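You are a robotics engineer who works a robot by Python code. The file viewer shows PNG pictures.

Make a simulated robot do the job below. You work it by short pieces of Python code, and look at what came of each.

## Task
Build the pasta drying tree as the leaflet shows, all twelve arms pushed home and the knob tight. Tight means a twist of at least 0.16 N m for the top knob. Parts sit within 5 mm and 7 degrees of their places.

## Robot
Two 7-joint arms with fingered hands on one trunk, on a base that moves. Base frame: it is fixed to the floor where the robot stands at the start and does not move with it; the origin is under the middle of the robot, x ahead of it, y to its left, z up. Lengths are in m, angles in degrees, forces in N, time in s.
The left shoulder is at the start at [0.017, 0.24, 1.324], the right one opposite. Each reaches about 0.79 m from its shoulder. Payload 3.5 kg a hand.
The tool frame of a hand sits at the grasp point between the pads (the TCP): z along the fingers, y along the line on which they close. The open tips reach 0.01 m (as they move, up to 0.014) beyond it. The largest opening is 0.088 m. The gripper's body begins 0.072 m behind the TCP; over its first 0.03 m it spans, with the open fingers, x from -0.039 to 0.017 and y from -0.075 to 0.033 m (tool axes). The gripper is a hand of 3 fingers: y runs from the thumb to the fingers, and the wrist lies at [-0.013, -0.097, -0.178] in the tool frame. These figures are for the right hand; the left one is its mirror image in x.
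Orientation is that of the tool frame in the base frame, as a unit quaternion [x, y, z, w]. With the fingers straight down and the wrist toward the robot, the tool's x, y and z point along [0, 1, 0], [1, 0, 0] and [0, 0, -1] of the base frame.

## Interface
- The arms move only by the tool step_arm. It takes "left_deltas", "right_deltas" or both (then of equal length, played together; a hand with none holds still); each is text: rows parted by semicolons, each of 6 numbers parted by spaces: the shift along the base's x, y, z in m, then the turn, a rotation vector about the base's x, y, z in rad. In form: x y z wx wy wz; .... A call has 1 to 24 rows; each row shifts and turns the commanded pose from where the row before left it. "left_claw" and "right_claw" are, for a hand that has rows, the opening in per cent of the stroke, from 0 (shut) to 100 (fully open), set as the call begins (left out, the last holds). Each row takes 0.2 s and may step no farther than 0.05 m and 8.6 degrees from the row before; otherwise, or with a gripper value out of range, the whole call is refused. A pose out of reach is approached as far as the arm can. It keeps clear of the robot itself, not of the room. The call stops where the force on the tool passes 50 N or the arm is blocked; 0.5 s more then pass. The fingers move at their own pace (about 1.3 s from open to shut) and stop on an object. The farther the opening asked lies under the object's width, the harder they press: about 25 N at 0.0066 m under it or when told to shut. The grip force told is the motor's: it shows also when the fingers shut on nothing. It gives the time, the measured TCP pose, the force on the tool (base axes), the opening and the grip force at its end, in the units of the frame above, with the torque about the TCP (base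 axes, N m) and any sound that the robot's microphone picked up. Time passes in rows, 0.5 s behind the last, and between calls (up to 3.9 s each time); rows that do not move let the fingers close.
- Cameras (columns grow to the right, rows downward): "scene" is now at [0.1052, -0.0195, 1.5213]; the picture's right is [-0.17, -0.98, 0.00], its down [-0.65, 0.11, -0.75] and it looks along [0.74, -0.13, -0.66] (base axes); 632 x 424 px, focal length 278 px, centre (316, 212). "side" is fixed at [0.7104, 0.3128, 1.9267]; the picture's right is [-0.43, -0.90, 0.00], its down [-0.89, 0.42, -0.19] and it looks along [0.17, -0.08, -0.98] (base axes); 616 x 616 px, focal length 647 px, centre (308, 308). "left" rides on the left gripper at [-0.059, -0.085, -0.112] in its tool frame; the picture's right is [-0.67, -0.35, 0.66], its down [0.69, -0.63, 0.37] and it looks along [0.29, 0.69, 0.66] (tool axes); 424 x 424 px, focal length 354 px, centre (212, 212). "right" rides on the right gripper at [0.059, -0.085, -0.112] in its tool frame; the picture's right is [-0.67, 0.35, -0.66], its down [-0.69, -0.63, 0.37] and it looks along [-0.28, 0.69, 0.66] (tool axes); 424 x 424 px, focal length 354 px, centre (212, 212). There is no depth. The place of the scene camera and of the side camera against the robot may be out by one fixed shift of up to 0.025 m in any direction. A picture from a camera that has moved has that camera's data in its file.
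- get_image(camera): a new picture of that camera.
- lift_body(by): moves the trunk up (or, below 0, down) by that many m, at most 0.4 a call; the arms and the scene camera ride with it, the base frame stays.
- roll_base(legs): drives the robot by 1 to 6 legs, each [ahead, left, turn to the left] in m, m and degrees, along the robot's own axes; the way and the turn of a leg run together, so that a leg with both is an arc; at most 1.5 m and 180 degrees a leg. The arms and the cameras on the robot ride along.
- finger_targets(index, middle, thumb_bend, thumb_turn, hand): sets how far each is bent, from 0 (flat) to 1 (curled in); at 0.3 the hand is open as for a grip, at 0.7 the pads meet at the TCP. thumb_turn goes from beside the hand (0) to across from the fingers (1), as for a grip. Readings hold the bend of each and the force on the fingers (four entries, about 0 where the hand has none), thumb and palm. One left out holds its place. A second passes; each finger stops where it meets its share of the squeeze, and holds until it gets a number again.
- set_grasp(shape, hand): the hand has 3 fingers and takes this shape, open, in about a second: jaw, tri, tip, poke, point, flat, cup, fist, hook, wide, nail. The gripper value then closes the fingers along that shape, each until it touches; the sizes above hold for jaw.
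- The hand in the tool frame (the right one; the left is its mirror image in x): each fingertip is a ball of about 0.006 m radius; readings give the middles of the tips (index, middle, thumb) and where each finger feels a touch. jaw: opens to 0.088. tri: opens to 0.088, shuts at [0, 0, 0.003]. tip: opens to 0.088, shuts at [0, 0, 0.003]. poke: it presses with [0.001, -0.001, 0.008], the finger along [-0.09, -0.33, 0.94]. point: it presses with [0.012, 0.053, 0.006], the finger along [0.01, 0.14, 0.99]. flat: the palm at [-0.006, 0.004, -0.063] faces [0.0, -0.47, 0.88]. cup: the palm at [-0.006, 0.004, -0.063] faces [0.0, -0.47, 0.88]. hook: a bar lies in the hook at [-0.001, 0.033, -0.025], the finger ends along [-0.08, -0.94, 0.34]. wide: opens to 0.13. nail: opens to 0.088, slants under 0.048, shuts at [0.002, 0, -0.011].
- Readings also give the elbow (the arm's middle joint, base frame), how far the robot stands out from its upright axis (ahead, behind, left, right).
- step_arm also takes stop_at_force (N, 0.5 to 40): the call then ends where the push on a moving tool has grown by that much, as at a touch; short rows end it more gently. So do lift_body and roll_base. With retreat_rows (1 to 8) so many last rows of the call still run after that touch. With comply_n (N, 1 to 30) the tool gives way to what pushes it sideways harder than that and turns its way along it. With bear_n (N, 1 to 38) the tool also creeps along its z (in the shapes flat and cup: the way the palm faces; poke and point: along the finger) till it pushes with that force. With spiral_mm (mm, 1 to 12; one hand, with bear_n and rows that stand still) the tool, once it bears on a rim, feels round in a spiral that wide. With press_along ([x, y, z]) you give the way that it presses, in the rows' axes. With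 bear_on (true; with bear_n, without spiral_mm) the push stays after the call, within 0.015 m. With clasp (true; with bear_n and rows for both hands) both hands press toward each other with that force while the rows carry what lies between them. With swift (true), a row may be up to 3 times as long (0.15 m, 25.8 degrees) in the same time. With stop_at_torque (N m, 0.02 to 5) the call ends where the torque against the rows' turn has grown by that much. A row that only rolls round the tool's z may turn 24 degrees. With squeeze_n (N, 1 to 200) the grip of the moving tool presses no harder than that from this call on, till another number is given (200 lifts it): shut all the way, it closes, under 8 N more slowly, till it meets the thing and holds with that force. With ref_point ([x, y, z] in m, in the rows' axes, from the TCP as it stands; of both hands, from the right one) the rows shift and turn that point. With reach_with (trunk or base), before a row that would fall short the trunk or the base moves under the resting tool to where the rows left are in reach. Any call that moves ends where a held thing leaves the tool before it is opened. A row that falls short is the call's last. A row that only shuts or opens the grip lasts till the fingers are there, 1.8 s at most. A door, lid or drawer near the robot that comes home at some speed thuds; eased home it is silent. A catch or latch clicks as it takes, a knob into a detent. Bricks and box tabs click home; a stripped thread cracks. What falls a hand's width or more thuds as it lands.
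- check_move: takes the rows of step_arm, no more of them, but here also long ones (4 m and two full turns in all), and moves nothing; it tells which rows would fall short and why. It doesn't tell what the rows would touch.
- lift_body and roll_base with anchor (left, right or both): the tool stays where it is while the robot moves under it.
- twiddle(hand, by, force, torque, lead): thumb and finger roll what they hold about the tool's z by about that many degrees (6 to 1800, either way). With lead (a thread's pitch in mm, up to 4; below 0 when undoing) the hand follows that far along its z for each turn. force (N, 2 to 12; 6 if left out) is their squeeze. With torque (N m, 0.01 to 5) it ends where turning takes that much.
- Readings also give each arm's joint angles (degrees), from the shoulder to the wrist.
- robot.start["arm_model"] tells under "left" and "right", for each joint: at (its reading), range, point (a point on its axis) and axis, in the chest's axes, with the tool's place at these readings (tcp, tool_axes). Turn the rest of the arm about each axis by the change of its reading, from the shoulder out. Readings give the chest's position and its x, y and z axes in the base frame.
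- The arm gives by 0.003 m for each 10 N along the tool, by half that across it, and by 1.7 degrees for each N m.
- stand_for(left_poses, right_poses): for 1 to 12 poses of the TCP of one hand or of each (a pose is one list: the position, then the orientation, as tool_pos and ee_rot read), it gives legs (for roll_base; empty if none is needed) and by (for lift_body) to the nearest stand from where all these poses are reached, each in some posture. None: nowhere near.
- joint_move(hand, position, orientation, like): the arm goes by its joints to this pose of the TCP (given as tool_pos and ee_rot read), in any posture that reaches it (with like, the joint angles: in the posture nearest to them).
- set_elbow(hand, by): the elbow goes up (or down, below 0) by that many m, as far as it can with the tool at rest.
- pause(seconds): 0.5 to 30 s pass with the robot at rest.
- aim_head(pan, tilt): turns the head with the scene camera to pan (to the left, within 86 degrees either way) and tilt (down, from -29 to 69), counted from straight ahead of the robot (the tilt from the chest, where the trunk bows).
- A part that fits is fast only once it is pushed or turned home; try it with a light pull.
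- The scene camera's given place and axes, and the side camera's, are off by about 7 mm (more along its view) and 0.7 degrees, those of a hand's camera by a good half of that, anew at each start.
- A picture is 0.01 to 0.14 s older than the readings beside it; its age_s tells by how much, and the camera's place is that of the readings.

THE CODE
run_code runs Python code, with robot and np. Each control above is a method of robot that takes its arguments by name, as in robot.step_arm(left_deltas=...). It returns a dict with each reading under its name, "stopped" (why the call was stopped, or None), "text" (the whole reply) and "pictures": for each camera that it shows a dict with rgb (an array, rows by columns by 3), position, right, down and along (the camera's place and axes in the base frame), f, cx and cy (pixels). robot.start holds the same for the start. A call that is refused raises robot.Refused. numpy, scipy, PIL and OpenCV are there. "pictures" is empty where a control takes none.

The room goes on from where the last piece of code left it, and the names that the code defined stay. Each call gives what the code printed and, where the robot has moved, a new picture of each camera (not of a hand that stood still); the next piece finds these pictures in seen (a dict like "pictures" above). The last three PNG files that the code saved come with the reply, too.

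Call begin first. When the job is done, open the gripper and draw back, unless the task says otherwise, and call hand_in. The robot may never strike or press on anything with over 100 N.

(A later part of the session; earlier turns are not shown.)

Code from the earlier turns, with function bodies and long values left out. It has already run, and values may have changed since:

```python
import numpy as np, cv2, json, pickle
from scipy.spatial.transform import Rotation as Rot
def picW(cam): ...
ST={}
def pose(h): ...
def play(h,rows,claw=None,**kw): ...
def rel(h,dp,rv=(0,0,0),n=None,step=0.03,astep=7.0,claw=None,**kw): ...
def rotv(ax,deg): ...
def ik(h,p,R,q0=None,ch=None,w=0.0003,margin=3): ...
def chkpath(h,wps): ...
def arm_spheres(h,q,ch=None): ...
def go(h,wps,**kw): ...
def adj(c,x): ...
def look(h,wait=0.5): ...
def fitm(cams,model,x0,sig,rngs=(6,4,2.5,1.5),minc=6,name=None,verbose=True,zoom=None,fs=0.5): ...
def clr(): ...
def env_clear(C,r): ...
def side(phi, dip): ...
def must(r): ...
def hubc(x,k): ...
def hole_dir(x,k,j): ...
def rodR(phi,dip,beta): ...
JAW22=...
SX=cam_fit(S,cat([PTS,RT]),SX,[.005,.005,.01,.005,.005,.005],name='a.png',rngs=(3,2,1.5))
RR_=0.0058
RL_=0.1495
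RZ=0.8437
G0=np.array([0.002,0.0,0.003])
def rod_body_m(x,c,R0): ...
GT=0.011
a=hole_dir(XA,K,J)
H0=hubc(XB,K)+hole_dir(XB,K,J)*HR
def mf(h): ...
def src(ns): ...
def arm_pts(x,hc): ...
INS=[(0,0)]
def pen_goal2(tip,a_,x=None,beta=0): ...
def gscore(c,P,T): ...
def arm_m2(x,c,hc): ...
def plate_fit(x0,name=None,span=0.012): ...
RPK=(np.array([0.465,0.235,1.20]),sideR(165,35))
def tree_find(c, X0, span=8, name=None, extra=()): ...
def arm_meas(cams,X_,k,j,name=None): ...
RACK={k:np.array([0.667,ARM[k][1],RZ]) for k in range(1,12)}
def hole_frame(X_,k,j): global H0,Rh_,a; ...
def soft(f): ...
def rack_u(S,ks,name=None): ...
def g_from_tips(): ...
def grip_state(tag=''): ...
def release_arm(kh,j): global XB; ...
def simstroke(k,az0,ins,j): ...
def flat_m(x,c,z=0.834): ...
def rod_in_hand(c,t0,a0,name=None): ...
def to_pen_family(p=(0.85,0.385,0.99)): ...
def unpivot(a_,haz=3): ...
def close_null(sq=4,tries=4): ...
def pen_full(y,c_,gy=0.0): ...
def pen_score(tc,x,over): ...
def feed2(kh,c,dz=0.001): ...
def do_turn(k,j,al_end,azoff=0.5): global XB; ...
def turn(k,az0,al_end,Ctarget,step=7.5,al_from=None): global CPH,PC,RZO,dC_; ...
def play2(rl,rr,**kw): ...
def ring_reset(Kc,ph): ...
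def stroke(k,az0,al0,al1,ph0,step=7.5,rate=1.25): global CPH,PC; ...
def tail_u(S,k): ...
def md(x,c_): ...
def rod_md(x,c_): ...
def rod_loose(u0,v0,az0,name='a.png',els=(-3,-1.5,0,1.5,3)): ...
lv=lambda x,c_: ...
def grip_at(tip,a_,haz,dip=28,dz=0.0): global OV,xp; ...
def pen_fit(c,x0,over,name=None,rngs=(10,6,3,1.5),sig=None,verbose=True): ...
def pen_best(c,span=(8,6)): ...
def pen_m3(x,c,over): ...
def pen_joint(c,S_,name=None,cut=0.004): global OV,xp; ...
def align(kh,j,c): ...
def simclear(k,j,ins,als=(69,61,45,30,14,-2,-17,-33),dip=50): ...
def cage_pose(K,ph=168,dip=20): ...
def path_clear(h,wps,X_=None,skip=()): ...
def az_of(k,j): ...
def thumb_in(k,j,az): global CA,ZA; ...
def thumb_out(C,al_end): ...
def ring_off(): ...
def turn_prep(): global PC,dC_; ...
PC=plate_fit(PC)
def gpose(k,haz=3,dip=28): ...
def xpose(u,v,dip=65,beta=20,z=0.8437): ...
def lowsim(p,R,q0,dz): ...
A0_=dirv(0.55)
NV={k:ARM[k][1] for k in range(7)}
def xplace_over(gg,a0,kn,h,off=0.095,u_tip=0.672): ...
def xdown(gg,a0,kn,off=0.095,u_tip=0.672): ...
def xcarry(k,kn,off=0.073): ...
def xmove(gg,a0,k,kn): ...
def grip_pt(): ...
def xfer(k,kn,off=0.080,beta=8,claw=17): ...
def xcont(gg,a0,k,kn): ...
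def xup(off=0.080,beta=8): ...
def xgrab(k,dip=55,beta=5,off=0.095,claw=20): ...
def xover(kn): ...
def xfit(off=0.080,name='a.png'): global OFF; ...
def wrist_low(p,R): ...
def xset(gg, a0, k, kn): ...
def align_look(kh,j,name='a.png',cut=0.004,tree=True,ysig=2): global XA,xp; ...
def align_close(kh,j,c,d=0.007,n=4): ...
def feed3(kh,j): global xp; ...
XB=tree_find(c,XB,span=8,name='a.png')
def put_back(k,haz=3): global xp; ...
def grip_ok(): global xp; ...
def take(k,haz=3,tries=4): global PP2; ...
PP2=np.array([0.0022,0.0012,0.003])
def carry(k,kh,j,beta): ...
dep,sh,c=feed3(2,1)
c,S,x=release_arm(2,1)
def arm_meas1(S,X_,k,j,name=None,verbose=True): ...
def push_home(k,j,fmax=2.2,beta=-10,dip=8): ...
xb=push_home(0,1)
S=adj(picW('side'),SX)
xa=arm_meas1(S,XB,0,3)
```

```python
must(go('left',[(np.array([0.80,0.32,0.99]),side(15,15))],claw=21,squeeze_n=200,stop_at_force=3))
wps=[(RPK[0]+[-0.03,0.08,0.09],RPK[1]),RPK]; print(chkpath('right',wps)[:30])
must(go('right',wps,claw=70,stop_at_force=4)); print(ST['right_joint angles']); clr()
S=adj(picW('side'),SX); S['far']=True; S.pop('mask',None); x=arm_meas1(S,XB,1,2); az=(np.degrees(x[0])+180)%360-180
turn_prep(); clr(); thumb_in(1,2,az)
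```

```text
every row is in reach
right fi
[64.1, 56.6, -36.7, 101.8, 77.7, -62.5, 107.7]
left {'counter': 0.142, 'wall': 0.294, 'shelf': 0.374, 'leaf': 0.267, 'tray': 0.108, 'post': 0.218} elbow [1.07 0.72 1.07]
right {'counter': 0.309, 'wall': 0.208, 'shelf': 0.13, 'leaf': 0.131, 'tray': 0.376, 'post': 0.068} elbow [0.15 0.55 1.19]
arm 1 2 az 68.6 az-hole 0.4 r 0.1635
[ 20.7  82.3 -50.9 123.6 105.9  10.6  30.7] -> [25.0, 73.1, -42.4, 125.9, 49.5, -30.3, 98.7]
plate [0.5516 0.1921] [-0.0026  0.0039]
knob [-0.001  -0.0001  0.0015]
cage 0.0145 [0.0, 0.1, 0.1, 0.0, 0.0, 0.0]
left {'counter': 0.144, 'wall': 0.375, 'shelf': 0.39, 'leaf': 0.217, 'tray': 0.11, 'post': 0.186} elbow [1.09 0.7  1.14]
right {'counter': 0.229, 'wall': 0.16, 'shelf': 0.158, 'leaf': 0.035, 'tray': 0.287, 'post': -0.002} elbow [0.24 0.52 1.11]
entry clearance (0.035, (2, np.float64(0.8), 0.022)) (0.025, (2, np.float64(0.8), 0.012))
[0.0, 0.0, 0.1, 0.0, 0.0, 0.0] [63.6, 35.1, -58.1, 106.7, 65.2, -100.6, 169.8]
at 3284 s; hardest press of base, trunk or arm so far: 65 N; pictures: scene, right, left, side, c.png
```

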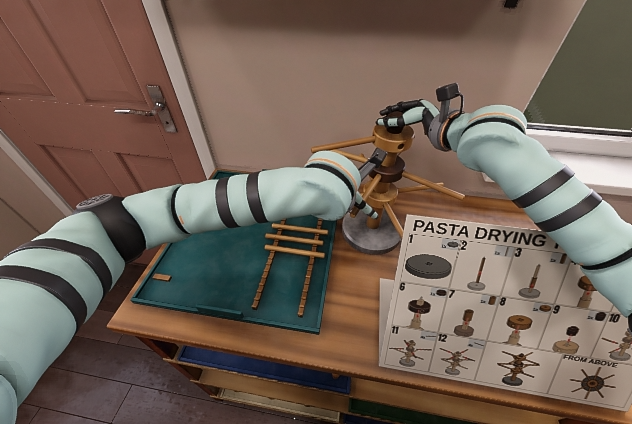

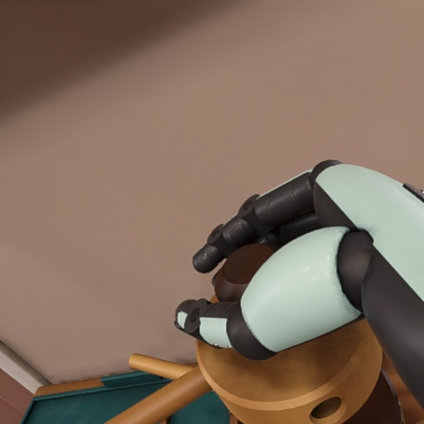

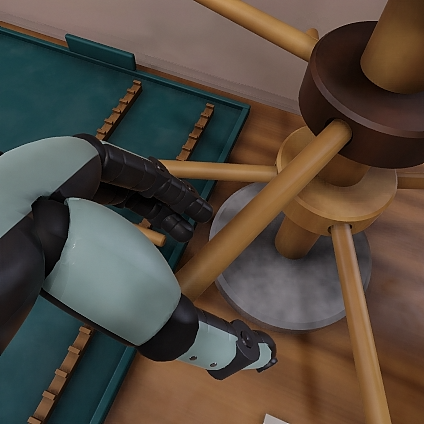

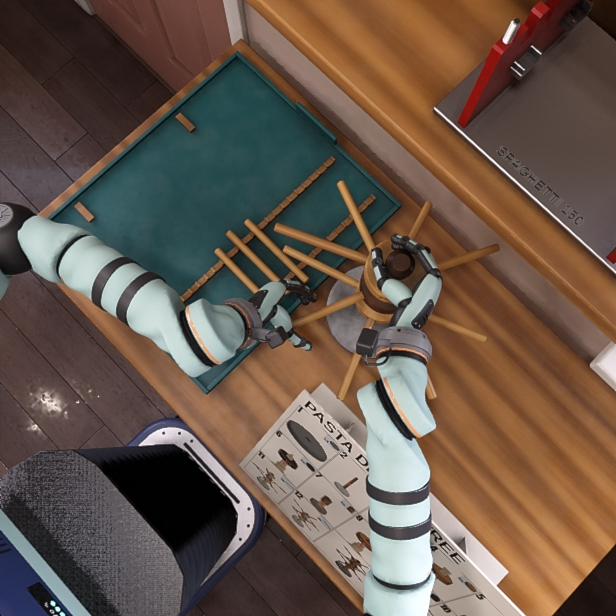

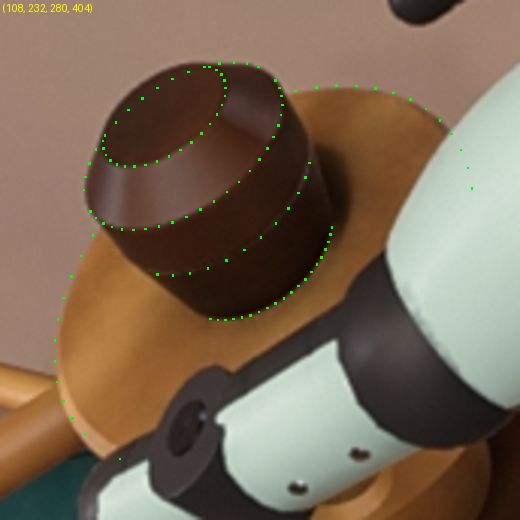

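```python
C,Kc=stroke(1,az,az-4,az-11,165,rate=0)
C,Kc=stroke(1,az,az-11,9,165,rate=1.0)
```

```text
65 ph 165 L [0.2 0.1 0.3] 0.1 R [ 0.1  0.1 -0.1] [0.  0.1 0.  0. ] plate [0.5516 0.1921]
58 ph 165 L [-0.5  1.9  0.6] 2.2 R [ 0.  -0.3  0.3] [0.3 0.1 0.  0. ] plate [0.5516 0.1922]
58 ph 165 L [-0.5  2.7  1.1] 3.2 R [ 0.2 -0.6  0.6] [0.6 0.1 0.  0. ] plate [0.5516 0.1922]
51 ph 158 L [0.9 4.6 2.4] 5.4 R [ 1.2 -1.3 -0.6] [0.5 0.8 2.2 0.1] plate [0.5548 0.1933]
44 ph 151 L [1.3 5.6 1.8] 5.8 R [ 1.1 -3.8 -0.4] [1.  3.  1.9 0. ] plate [0.5582 0.1901]
37 ph 144 L [-1.4  5.1  0.7] 4.7 R [-0.7 -4.1 -0.9] [1.7 4.4 2.1 0. ] plate [0.5545 0.1893]
30 ph 137 L [-1.6  5.4  0.1] 5.1 R [ 0.2 -3.6 -0.4] [0.3 3.2 2.3 0. ] plate [0.5524 0.1925]
23 ph 130 L [0.4 5.4 0.2] 5.6 R [-0.2 -3.1 -1. ] [1.2 3.7 1.7 0.1] plate [0.5532 0.1918]
16 ph 123 L [ 0.7  5.7 -0.5] 5.3 R [-2.  -4.4  0.2] [1.9 3.7 1.2 0.1] plate [0.5518 0.192 ]
9 ph 116 L [ 0.2  5.1 -0.8] 4.7 R [-1.5 -3.6  0.1] [1.3 3.5 1.5 0. ] plate [0.551 0.194]
at 3301 s; hardest press of base, trunk or arm so far: 65 N; pictures: scene, right, left, side
```

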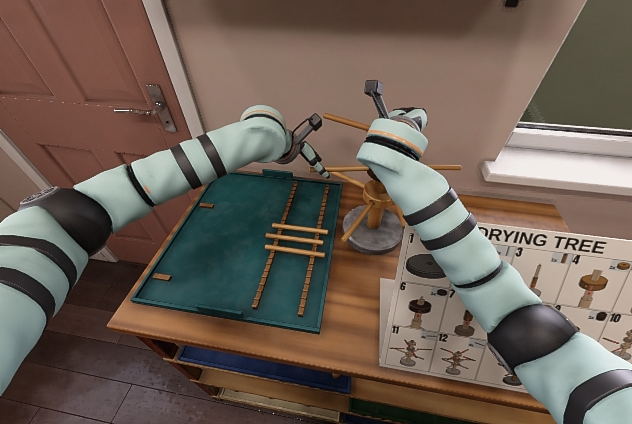

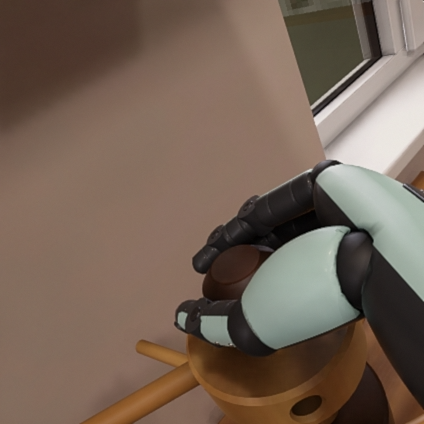

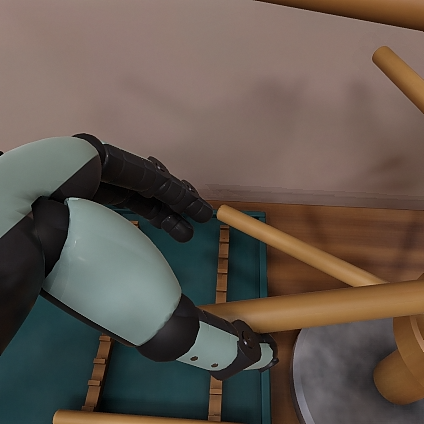

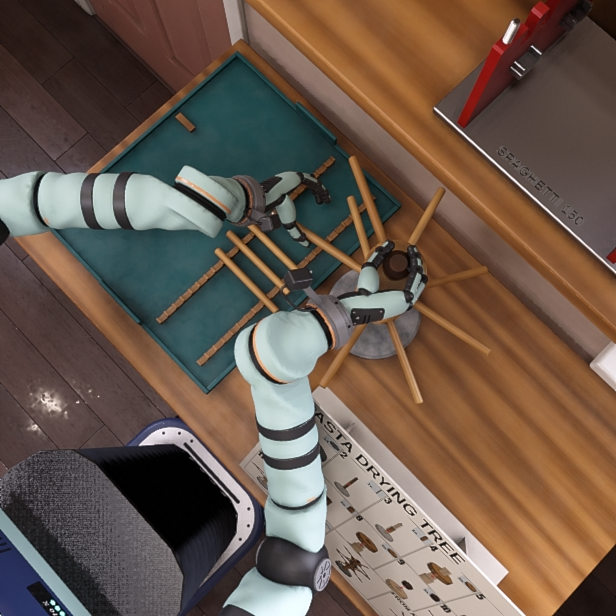

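```python
def ring_off():
    soft(lambda: rel('right',[0,0,0.003],n=3,claw=70))
    pr,Rr=pose('right'); w=[(pr-Rr[:,2]*0.05+[0,0,0.018],Rr),RPK]; m=path_clear('right',w); print('ring off',m); assert m[0]>0.008
    must(go('right',w[:1],step=0.012,stop_at_force=3)); must(go('right',w[1:],stop_at_force=3))
def survey_top(span=8):
    global XB
    wps=[(np.array([0.79,0.30,1.115]),side(15,30)),(np.array([0.775,0.335,1.115]),side(10,12))]
    m=path_clear('left',wps); print(m); assert m[0]>0.02
    must(go('left',wps,claw=21,squeeze_n=200,stop_at_force=3))
    c=look('left'); c['mask']=JAW22
    X0=XB.copy(); X0[:2]=plate_fit(PC)+[0.001,-0.001]; X0[3:5]=0; X0[2]=-0.0015
    XB=tree_find(c,X0,span=span,name='a.png'); S=adj(picW('side'),SX); S['far']=True; S.pop('mask',None)
    for k_,j_ in INS: arm_meas1(S,XB,k_,j_)
    return c,S
XB[5]=-475.5; XB[:2]=PC
thumb_out(C,9); ring_off(); c,S=survey_top(); print(az_of(2,2))
```

```text
ring off (0.044, (0, np.float64(0.25), 0.016))
(0.075, (0, np.float64(0.2), 0.016))
fit [   0.5516    0.192    -0.0011   -0.0007    0.0001 -476.9207] sd [0.0005 0.0004 0.0003 0.0024 0.0019 0.3767] n 138 med|r| 0.16 inl 0.93
arm 0 0 az -118.3 az-hole -1.3 r 0.1655
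arm 0 1 az -27.4 az-hole -0.5 r 0.1640
arm 0 2 az 65.2 az-hole 2.1 r 0.1662
arm 0 3 az 154.8 az-hole 1.7 r 0.1661
arm 1 3 az 103.9 az-hole -4.2 r 0.1658
arm 1 0 az -166.5 az-hole -4.6 r 0.1680
arm 1 1 az -71.9 az-hole 0.0 r 0.1698
arm 1 2 az 14.3 az-hole -3.8 r 0.1656
arm 2 1 az -24.0 az-hole 2.9 r 0.1645
63.07926014294488
at 3322 s; hardest press of base, trunk or arm so far: 65 N; pictures: scene, right, left, side, a.png
```

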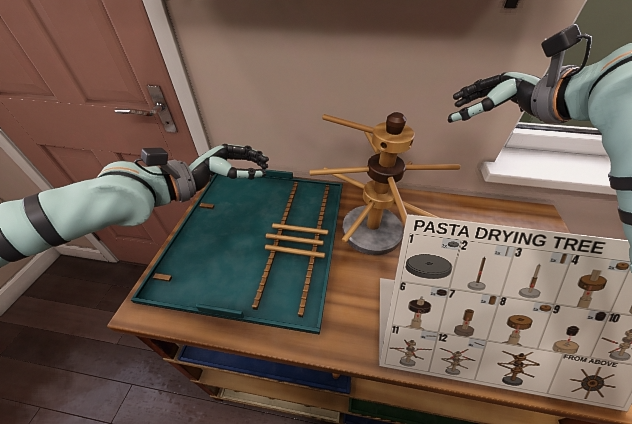

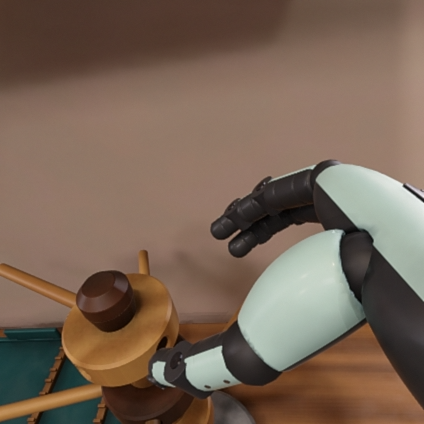

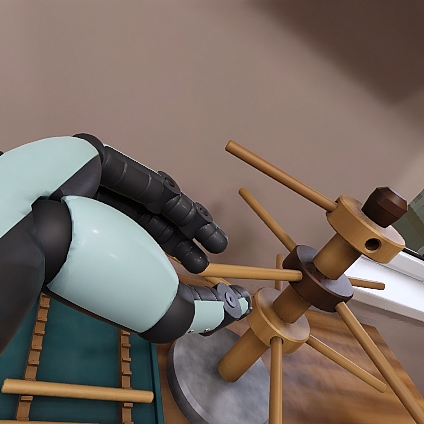

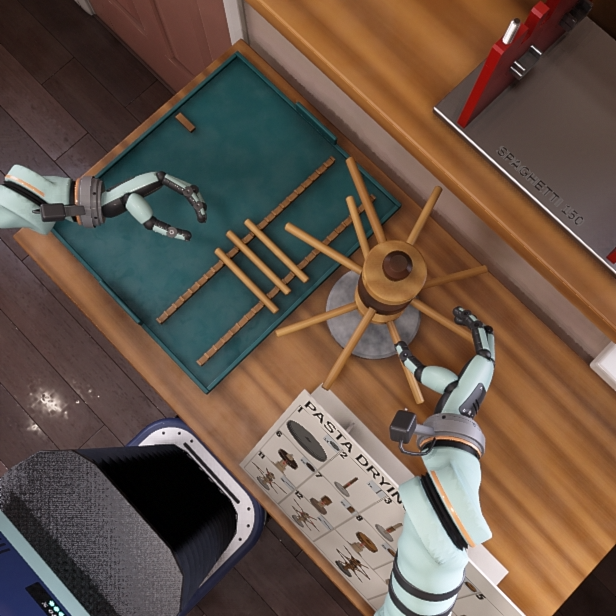

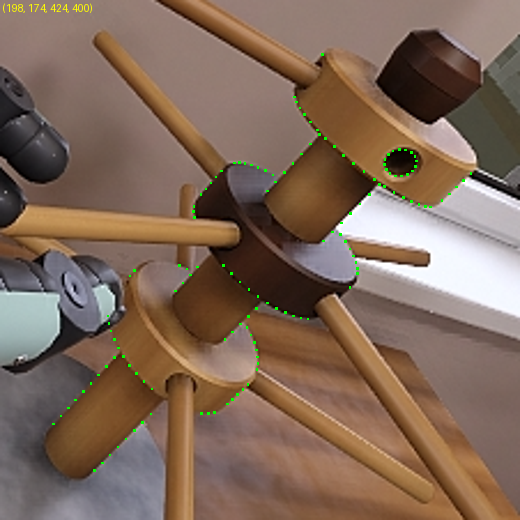

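```python
x=arm_meas1(S,XB,1,1,'a.png'); x=arm_meas1(S,XB,1,3,'b.png')
cr=look('right'); print(ST['right_joint angles'])
```

```text
arm 1 1 az -71.9 az-hole 0.0 r 0.1698
arm 1 3 az 103.9 az-hole -4.2 r 0.1658
[52.9, 32.9, -9.0, 101.8, 73.1, -89.3, 100.2]
at 3323 s; hardest press of base, trunk or arm so far: 65 N; pictures: scene, side, a.png, b.png
```

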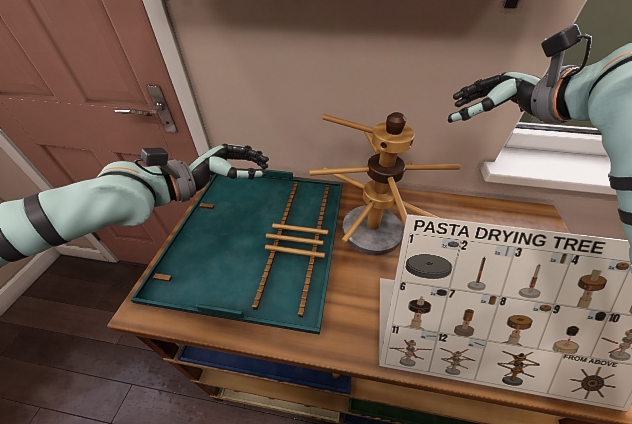

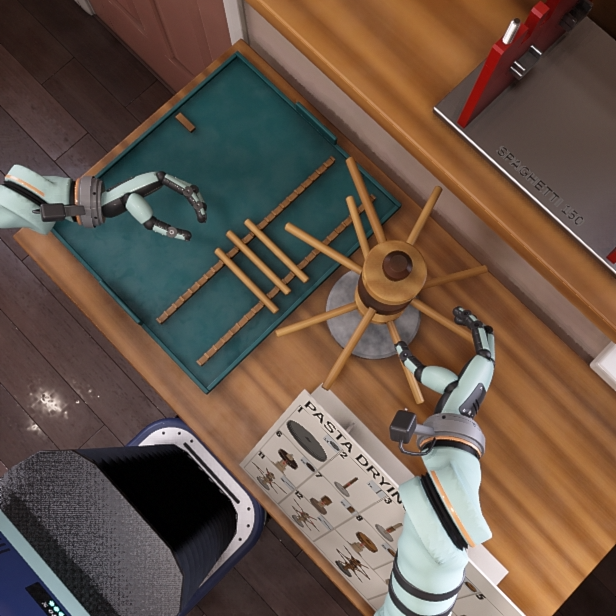

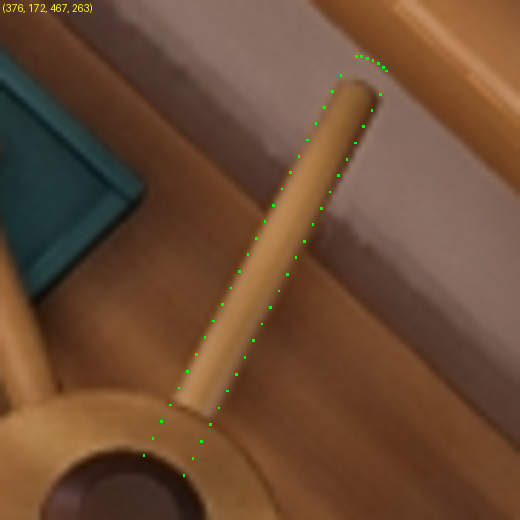

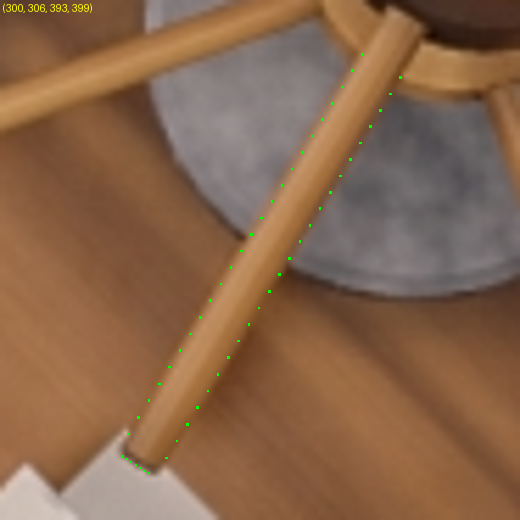

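```python
hole_frame(XB,2,2); x_=np.array([0.0,0,0,0,0])
for beta in (-35,-45):
    q=np.array([19,11,-48,127,103,108,-43.])
    for s in (0.032,-0.04):
        p,R=pen_goal2(H0+a*s,a,x=x_,beta=beta); q,e1,e2=ik('left',p,R,q); C_,r=arm_spheres('left',q); C2,r2=arm_spheres('right',ST['right_joint angles'])
        print(beta,s,np.round(q),round(e1,4),env_clear(C_,r)['leaf'],'LR %.3f'%(np.linalg.norm(C_[:,None]-C2[None],axis=2)-r[:,None]-r2[None]).min())
o=rack_u(S,sorted(RACK)); print(o,{k:tail_u(S,k) for k in sorted(RACK)})
```

```text
-35 0.032 [ 25.   8. -40. 134. 107. 118. -62.] 0.0 0.103 LR 0.182
-35 -0.04 [ 34.   5. -37. 119. 115. 110. -54.] 0.0 0.076 LR 0.124
-45 0.032 [ 26.   7. -37. 135. 112. 123. -59.] 0.0 0.109 LR 0.182
-45 -0.04 [ 34.   4. -33. 120. 120. 113. -51.] 0.0 0.083 LR 0.125
{4: array([0.6627, 0.3094]), 5: array([0.6716, 0.2729]), 6: array([0.6655, 0.2369])} {4: array([0.6613, 0.3086]), 5: array([0.6703, 0.273 ]), 6: array([0.6637, 0.2371])}
at 3323 s; hardest press of base, trunk or arm so far: 65 N; pictures: none, as the robot has not moved
```

```python
print(src(['take','carry','rack_u','tail_u','put_back','to_pen_family','push_home']))
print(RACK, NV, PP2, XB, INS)
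print(pose('left'),pose('right'))
```

```text
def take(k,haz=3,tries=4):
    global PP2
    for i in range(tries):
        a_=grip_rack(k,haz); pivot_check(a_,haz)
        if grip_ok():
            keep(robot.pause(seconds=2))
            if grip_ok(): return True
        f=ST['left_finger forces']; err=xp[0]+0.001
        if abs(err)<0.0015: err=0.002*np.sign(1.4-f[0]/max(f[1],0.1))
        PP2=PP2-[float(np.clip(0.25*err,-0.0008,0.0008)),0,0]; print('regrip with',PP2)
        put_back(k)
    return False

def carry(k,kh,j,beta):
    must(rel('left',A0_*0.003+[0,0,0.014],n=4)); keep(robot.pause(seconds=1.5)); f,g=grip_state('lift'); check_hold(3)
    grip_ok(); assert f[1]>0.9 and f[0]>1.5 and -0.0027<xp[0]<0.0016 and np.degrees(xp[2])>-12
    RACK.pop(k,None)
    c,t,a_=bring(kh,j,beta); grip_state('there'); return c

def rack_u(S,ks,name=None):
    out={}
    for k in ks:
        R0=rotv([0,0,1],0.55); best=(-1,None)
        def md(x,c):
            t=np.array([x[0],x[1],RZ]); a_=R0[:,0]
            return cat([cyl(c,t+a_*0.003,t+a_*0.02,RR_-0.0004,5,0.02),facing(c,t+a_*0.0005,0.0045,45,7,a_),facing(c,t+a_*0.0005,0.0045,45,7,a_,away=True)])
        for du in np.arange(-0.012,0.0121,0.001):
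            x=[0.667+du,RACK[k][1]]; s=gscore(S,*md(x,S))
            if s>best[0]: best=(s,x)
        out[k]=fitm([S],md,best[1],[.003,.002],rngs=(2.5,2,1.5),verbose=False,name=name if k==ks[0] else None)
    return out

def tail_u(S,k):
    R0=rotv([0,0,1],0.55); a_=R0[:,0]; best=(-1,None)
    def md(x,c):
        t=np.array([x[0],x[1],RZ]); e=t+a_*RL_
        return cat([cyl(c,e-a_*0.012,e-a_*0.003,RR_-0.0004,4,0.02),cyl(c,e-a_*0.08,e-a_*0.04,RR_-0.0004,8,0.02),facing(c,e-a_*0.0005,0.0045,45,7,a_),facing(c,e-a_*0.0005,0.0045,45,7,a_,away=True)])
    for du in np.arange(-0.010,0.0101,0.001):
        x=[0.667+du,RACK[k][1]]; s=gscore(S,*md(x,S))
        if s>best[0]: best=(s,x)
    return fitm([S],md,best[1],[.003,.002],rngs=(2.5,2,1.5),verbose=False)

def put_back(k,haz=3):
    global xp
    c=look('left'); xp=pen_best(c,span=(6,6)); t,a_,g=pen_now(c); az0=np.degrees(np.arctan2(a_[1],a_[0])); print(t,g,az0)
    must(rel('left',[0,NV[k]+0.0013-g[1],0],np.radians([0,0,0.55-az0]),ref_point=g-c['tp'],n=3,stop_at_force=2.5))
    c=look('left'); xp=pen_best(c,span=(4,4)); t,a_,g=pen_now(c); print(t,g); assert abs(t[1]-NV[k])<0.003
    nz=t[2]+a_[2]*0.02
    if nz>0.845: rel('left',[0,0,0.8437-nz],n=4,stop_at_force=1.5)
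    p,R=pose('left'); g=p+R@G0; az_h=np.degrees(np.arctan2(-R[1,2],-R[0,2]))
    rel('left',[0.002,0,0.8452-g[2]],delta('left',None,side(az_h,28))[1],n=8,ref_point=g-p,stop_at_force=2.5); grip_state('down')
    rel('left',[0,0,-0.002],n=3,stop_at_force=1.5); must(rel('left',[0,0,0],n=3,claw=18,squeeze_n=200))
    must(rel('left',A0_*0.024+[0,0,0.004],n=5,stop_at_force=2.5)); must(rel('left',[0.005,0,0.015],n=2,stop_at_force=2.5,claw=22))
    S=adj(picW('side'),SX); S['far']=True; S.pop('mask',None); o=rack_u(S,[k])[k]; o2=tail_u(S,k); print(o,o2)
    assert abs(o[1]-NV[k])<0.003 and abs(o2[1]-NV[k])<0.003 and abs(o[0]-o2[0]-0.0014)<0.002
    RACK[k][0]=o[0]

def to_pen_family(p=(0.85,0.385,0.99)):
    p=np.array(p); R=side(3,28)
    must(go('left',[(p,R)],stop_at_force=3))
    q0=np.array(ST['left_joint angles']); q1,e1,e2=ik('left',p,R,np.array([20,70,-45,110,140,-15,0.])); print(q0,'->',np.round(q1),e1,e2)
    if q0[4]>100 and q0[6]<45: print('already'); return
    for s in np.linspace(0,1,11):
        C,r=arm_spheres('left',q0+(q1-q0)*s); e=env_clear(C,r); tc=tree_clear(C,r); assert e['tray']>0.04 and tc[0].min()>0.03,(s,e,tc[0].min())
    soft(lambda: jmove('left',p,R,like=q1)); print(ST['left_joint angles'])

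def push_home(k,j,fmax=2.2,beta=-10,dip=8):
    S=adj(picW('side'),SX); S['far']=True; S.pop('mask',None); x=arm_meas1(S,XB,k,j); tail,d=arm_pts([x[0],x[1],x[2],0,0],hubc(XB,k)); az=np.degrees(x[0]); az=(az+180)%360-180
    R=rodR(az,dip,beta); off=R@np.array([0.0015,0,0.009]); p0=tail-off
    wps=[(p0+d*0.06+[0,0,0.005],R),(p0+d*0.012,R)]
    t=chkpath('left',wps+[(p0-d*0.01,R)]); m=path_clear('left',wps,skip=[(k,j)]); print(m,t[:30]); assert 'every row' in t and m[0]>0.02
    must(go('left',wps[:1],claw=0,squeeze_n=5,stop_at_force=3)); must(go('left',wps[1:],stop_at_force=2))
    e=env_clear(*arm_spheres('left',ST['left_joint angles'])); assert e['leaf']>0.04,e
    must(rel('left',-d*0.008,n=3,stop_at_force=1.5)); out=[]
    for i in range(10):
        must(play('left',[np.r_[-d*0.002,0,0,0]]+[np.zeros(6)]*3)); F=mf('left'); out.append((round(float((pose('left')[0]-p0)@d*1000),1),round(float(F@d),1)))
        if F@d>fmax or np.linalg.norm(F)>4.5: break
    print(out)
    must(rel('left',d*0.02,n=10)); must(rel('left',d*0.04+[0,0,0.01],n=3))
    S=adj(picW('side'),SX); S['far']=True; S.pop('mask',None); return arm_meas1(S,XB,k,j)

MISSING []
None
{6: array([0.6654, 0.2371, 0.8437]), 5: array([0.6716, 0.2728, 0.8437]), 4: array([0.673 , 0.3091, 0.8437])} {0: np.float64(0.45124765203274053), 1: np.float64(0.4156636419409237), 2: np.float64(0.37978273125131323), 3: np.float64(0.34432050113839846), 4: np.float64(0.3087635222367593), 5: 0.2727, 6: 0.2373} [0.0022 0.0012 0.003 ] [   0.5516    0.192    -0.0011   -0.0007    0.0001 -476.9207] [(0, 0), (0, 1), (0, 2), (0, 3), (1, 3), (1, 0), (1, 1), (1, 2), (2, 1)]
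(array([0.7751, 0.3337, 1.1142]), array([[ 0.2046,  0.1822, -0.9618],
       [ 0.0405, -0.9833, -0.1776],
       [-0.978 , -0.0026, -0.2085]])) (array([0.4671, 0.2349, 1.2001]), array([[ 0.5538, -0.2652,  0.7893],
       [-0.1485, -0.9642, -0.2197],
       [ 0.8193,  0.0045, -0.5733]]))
at 3323 s; hardest press of base, trunk or arm so far: 65 N; pictures: none, as the robot has not moved
```

```python
print(src(['grip_rack','pivot_check','grip_ok','xgrab','xup','xset','grip_state','align','align_close','feed3','release_arm','bring']))
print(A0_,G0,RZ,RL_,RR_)
```

```text
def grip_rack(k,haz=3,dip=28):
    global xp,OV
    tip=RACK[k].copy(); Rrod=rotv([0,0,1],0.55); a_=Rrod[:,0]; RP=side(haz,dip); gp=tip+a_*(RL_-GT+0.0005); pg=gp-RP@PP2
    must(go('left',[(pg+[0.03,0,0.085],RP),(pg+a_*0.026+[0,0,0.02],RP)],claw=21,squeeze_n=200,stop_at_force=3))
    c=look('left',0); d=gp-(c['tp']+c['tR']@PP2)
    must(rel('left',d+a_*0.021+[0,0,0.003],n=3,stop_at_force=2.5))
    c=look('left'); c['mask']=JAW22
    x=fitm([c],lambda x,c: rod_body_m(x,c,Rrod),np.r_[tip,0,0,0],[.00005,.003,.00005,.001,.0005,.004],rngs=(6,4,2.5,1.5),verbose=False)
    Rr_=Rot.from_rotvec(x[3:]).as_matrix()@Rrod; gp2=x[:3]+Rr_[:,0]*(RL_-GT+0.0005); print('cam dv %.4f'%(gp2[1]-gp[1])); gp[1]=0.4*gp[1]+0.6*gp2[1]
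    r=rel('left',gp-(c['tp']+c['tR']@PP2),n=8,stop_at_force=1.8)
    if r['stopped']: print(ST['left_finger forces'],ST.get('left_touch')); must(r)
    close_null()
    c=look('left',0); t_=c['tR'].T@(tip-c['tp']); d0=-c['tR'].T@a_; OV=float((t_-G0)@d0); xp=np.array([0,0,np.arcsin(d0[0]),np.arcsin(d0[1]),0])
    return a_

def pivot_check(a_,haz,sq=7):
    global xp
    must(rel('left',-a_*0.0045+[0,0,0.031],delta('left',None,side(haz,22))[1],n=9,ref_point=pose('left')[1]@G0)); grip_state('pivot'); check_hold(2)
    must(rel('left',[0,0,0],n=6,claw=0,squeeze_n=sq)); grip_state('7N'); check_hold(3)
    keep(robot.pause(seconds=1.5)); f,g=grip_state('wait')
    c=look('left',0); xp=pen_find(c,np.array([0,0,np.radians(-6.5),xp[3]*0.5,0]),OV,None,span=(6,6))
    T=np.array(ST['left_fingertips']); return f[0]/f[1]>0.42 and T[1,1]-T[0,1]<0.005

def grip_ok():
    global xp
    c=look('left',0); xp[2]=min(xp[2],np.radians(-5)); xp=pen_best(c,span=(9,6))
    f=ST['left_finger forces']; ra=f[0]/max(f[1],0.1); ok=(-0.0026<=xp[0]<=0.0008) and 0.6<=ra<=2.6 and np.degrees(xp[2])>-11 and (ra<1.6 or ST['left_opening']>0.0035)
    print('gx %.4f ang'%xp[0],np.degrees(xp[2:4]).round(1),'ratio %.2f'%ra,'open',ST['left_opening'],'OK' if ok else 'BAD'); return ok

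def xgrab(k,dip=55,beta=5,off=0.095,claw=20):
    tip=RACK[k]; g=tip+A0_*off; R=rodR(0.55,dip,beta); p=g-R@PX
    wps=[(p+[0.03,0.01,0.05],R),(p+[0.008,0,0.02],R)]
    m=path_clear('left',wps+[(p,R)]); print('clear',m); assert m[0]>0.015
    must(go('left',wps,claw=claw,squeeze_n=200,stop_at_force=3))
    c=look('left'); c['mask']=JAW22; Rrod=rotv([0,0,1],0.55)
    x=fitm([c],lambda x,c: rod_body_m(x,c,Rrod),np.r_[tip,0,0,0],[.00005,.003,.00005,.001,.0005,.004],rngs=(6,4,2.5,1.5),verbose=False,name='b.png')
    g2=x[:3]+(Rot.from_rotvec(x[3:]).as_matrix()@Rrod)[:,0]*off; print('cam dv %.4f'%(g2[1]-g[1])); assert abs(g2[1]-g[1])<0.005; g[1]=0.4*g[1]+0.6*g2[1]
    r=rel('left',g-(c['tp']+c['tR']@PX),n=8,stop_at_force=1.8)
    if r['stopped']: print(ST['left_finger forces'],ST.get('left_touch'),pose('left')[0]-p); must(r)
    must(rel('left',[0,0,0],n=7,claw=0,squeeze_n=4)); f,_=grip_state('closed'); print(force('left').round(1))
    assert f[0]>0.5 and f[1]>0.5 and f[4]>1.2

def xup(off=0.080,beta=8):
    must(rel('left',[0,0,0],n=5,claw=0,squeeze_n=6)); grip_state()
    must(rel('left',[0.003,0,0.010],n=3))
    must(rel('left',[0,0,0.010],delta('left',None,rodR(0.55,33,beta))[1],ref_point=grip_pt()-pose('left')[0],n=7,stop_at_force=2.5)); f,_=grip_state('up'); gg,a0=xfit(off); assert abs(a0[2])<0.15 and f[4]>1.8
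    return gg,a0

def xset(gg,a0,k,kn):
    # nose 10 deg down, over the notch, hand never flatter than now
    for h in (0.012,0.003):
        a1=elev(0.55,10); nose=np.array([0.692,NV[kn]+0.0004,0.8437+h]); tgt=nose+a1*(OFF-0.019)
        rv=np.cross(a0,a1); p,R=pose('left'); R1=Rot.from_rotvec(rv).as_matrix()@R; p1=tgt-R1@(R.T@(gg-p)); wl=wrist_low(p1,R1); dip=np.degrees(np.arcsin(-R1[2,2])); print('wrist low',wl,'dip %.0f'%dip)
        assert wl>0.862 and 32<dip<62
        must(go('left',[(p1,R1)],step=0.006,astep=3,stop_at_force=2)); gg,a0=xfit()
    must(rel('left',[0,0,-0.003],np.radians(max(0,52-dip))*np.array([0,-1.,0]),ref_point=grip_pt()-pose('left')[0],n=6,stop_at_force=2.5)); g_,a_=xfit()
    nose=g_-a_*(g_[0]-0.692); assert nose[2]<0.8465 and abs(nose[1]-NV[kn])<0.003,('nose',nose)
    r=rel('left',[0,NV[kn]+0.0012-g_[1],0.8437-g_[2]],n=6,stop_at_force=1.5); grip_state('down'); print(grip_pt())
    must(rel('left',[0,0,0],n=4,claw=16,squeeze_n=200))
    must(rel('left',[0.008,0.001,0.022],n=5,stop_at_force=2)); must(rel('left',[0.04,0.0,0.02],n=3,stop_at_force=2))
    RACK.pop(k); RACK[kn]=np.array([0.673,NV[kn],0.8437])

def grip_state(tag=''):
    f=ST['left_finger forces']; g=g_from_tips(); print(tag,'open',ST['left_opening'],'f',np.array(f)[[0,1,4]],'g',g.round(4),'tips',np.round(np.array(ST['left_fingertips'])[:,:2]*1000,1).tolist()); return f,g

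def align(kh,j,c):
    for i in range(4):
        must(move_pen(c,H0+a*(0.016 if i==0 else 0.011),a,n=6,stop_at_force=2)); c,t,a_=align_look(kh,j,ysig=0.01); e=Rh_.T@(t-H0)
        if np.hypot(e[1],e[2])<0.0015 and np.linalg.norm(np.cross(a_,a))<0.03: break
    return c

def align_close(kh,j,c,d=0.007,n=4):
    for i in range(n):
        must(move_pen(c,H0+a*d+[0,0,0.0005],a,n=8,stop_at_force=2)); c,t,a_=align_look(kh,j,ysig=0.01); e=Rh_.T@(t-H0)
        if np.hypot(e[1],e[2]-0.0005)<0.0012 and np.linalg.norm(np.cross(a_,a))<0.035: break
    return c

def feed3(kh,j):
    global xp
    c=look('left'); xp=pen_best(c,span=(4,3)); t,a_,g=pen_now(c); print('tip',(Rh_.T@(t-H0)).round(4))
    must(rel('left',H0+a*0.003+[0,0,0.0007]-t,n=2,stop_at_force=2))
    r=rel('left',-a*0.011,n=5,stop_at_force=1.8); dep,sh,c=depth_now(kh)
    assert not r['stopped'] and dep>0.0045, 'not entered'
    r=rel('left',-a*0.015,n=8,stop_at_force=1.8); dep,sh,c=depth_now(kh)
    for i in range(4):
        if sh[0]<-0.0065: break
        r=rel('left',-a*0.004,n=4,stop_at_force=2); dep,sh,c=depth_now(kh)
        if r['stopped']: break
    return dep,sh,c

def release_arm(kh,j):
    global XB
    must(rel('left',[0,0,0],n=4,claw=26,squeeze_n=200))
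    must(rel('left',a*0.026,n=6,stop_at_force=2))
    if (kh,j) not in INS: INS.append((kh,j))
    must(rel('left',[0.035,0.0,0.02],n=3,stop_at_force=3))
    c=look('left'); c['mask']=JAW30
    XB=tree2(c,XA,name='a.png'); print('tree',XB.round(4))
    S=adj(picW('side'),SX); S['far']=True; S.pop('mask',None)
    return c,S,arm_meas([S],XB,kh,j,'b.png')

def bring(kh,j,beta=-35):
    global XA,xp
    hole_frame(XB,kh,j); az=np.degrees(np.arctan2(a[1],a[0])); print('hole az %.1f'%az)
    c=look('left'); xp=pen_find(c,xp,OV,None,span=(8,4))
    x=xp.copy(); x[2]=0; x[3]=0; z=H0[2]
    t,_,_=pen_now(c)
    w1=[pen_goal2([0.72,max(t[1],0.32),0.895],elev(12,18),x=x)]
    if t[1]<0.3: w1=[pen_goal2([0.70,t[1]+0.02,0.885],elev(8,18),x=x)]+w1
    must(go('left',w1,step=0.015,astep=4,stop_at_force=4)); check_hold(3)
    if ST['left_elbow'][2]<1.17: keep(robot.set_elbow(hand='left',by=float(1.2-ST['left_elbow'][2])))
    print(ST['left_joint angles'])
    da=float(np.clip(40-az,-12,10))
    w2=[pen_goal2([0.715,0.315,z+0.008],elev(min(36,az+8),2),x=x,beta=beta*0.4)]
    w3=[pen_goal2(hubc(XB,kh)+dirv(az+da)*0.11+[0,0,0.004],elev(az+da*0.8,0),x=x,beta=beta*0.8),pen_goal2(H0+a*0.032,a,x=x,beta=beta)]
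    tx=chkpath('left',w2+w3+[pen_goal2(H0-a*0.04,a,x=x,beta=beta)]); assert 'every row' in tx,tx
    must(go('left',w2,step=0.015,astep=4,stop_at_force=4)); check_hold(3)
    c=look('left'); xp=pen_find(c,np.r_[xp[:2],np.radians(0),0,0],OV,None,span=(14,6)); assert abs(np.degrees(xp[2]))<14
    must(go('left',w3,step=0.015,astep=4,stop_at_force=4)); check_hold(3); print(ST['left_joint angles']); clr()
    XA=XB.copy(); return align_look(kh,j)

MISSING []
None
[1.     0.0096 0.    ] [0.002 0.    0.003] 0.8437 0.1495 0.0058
at 3323 s; hardest press of base, trunk or arm so far: 65 N; pictures: none, as the robot has not moved
```

```python
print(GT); print(src(['close_null']))
to_pen_family((0.85,0.33,0.99))
def draw_out(k,u_now,u_want=0.672,haz=3):
    Rrod=rotv([0,0,1],0.55); a_=Rrod[:,0]; RP=side(haz,28)
    tip=np.array([u_now,RACK[k][1],RZ]); gp=tip+a_*(RL_-0.0045); pg=gp-RP@PP2
    must(go('left',[(pg+[0.03,0,0.085],RP),(pg+a_*0.026+[0,0,0.02],RP)],claw=21,squeeze_n=200,stop_at_force=3))
    c=look('left',0); d=gp-(c['tp']+c['tR']@PP2)
    must(rel('left',d+a_*0.018+[0,0,0.003],n=3,stop_at_force=2.5))
    c=look('left'); c['mask']=JAW22
    x=fitm([c],lambda x,c: rod_body_m(x,c,Rrod),np.r_[tip,0,0,0],[.00005,.003,.00005,.001,.0005,.004],rngs=(6,4,2.5,1.5),verbose=False)
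    Rr_=Rot.from_rotvec(x[3:]).as_matrix()@Rrod; gp2=x[:3]+Rr_[:,0]*(RL_-0.0045); print('cam dv %.4f'%(gp2[1]-gp[1])); assert abs(gp2[1]-gp[1])<0.004; gp[1]=0.4*gp[1]+0.6*gp2[1]
    r=rel('left',gp-(c['tp']+c['tR']@PP2),n=8,stop_at_force=1.8)
    if r['stopped']: print(ST['left_finger forces'],ST.get('left_touch')); must(r)
    must(rel('left',[0,0,0],n=8,claw=0,squeeze_n=3)); f,g=grip_state('pinch')
    must(rel('left',a_*(u_want-u_now),n=6,stop_at_force=2.5)); grip_state('drawn')
    must(rel('left',[0,0,0],n=3,claw=18,squeeze_n=200))
    must(rel('left',a_*0.022+[0,0,0.004],n=5,stop_at_force=2.5)); must(rel('left',[0.005,0,0.015],n=2,stop_at_force=2.5,claw=21))
    S=adj(picW('side'),SX); S['far']=True; S.pop('mask',None); o=rack_u(S,[k])[k]; o2=tail_u(S,k); print(o,o2); return o,o2
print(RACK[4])
```

```text
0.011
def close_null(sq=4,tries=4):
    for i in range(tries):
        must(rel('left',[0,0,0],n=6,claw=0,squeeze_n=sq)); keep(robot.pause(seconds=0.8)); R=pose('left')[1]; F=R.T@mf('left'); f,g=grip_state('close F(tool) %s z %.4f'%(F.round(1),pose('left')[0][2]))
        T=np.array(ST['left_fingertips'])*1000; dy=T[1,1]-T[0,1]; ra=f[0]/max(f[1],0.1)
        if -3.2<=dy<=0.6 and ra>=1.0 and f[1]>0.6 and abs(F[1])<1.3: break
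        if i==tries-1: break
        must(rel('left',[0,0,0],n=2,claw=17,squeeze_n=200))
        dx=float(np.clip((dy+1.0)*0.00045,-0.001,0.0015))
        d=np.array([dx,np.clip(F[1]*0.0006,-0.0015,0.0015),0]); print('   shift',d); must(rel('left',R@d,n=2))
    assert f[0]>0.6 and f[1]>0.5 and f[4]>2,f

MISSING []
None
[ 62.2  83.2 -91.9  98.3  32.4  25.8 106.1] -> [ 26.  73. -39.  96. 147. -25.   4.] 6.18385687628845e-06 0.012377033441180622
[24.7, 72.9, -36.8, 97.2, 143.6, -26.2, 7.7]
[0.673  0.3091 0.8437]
at 3332 s; hardest press of base, trunk or arm so far: 65 N; pictures: scene, left, side
```

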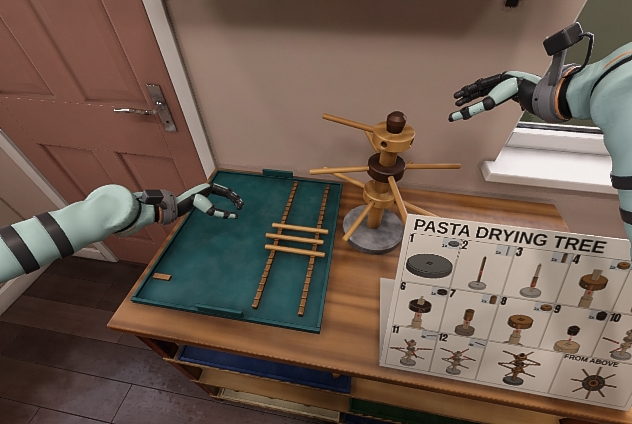

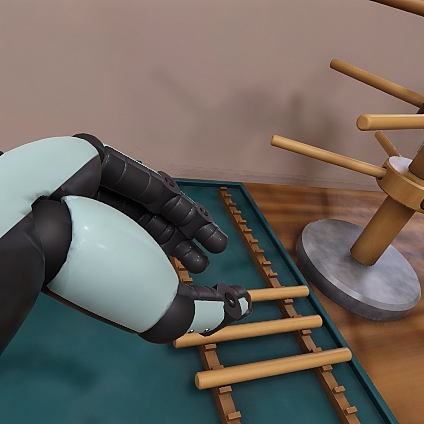

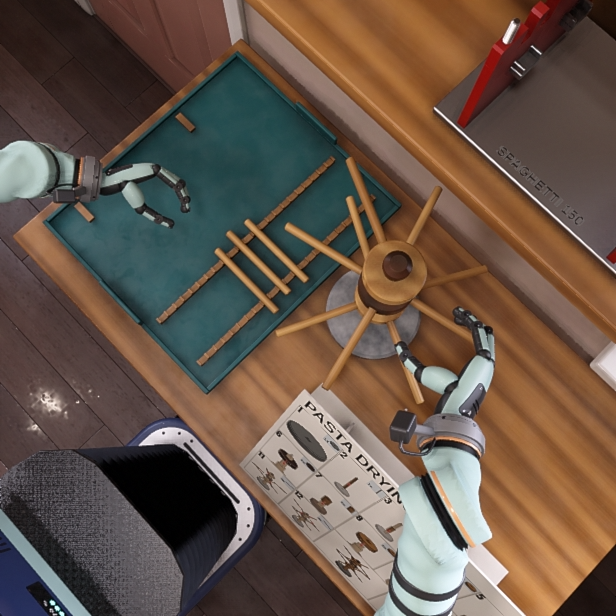

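```python
S=adj(picW('side'),SX); S['far']=True; S.pop('mask',None); o=rack_u(S,[4,5,6]); print(o,tail_u(S,4))
o,o2=draw_out(4,o[4][0])
```

```text
{4: array([0.6626, 0.3094]), 5: array([0.6717, 0.2729]), 6: array([0.6654, 0.2369])} [0.6612 0.3086]
cam dv -0.0009
pinch open 0.0078 f [1.5 1.2 2.6] g [0.0002 0.0008] tips [[-5.0, 8.5], [9.9, 8.1], [0.7, -9.7]]
drawn open 0.0078 f [1.5 1.3 2.5] g [0.0002 0.0008] tips [[-5.0, 8.5], [9.9, 8.1], [0.7, -9.7]]
[0.672  0.3083] [0.6703 0.3089]
at 3348 s; hardest press of base, trunk or arm so far: 65 N; pictures: scene, left, side
```

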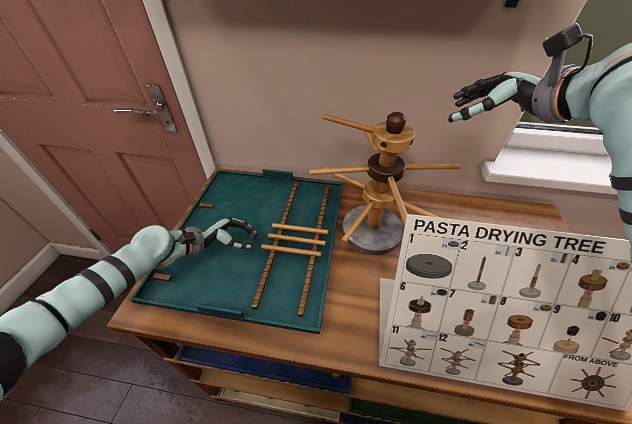

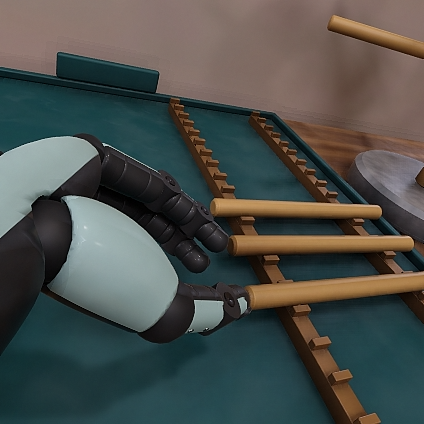

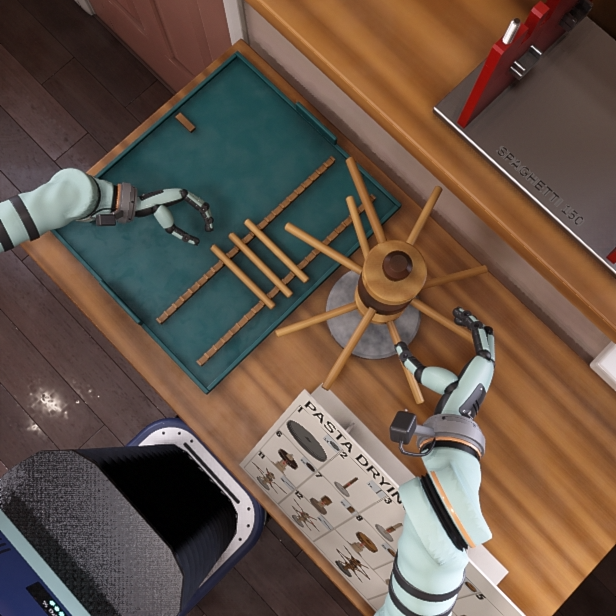

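```python
RACK[4][0]=0.6719; RACK[4][1]=0.3088
PP2=np.array([0.0019,0.0012,0.003])
ok=take(4); print(ok,PP2)
```

```text
cam dv 0.0007
close F(tool) [-0.1 -0.4 -0.1] z 0.8459 open 0.0071 f [1.4 1.5 2.8] g [-0.0007  0.0011] tips [[-4.6, 10.3], [9.5, 8.3], [0.1, -9.8]]
   shift [-0.0004 -0.0002  0.    ]
close F(tool) [-0.1  0.1  0. ] z 0.8465 open 0.0041 f [2.9 1.1 3.6] g [-0.0006  0.0023] tips [[-6.1, 10.5], [10.5, 8.6], [0.0, -8.7]]
pivot open 0.0035 f [2.7 1.3 3.4] g [0.001  0.0013] tips [[-4.8, 8.2], [10.5, 8.6], [0.0, -8.7]]
7N open 0.0047 f [4.  2.2 4.7] g [0.0013 0.0013] tips [[-4.9, 8.1], [8.9, 10.3], [1.3, -9.1]]
wait open 0.0047 f [4.  2.1 4.7] g [0.0013 0.0013] tips [[-4.9, 8.1], [8.9, 10.3], [1.3, -9.1]]
pen: g [-0.0015  0.    ] ang [-7.31 -0.88] open 0.0047 [4.0, 2.1, 0.0, 0.1, 4.7, 0.1]
gx -0.0015 ang [-7.3 -0.9] ratio 1.90 open 0.0047 OK
gx -0.0015 ang [-7.3 -0.9] ratio 1.74 open 0.0047 OK
True [0.0019 0.0012 0.003 ]
at 3372 s; hardest press of base, trunk or arm so far: 65 N; pictures: scene, left, side
```

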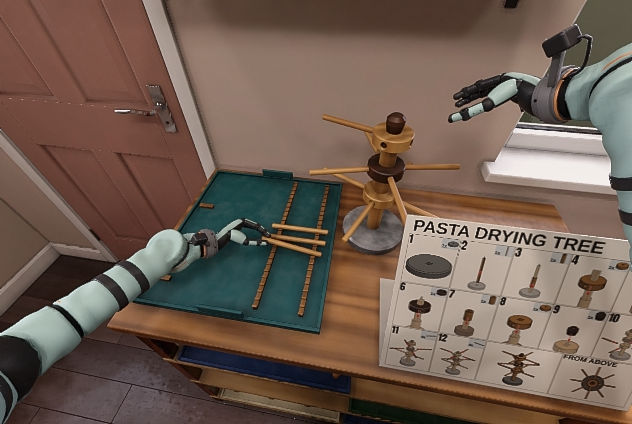

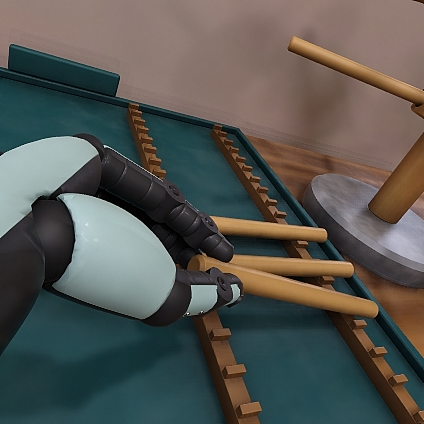

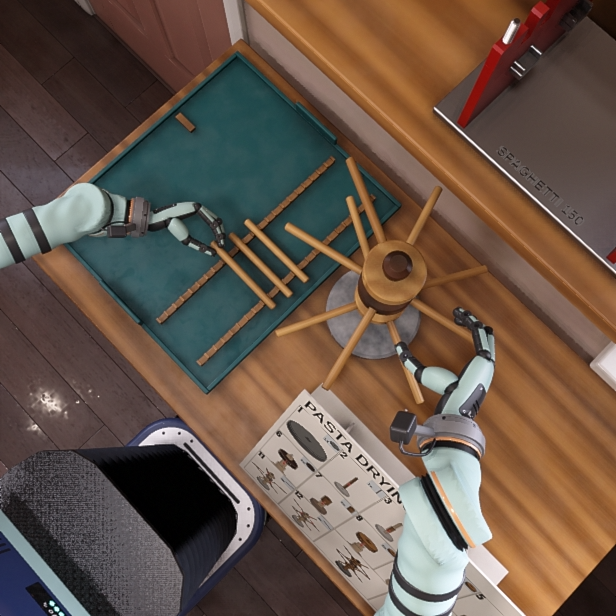

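```python
c=carry(4,2,2,-35)
```

```text
lift open 0.0045 f [3.  2.1 4.4] g [0.0002 0.0025] tips [[-5.6, 8.7], [9.4, 9.3], [0.3, -7.2]]
gx -0.0020 ang [-3.3 -0.3] ratio 1.43 open 0.0045 OK
hole az 63.1
pen: g [-0.002  0.   ] ang [-3.25 -0.35] open 0.0045 [3.1, 2.0, 0.1, 0.0, 4.4, 0.0]
NOTE: left hand out of reach, approached as far as the arm can: row 1
[10.4, 61.8, -28.0, 95.9, 156.0, -20.2, -12.8]
Traceback (most recent call last):
  File "code428", line 1, in <module>
    c=carry(4,2,2,-35)
  File "code413", line 5, in carry
    c,t,a_=bring(kh,j,beta); grip_state('there'); return c
           ~~~~~^^^^^^^^^^^
  File "code292", line 16, in bring
    tx=chkpath('left',w2+w3+[pen_goal2(H0-a*0.04,a,x=x,beta=beta)]); assert 'every row' in tx,tx
                                                                            ^^^^^^^^^^^^^^^^^
AssertionError: left hand would fall short: row 2, 3, 4 (row 2: joint 4, 5 at its end (1 is at the shoulder); short by 0.104 m and 18.0 degrees; another posture of the arm reaches the last pose; with reach_with the robot looks for a place from which the rows are in reach)
left fingertips at the last pose, as now bent (base frame): [[0.884, 0.272, 1.111], [0.877, 0.273, 1.099], [0.868, 0.274, 1.116]]
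at 3380 s; hardest press of base, trunk or arm so far: 65 N; pictures: scene, left, side
```

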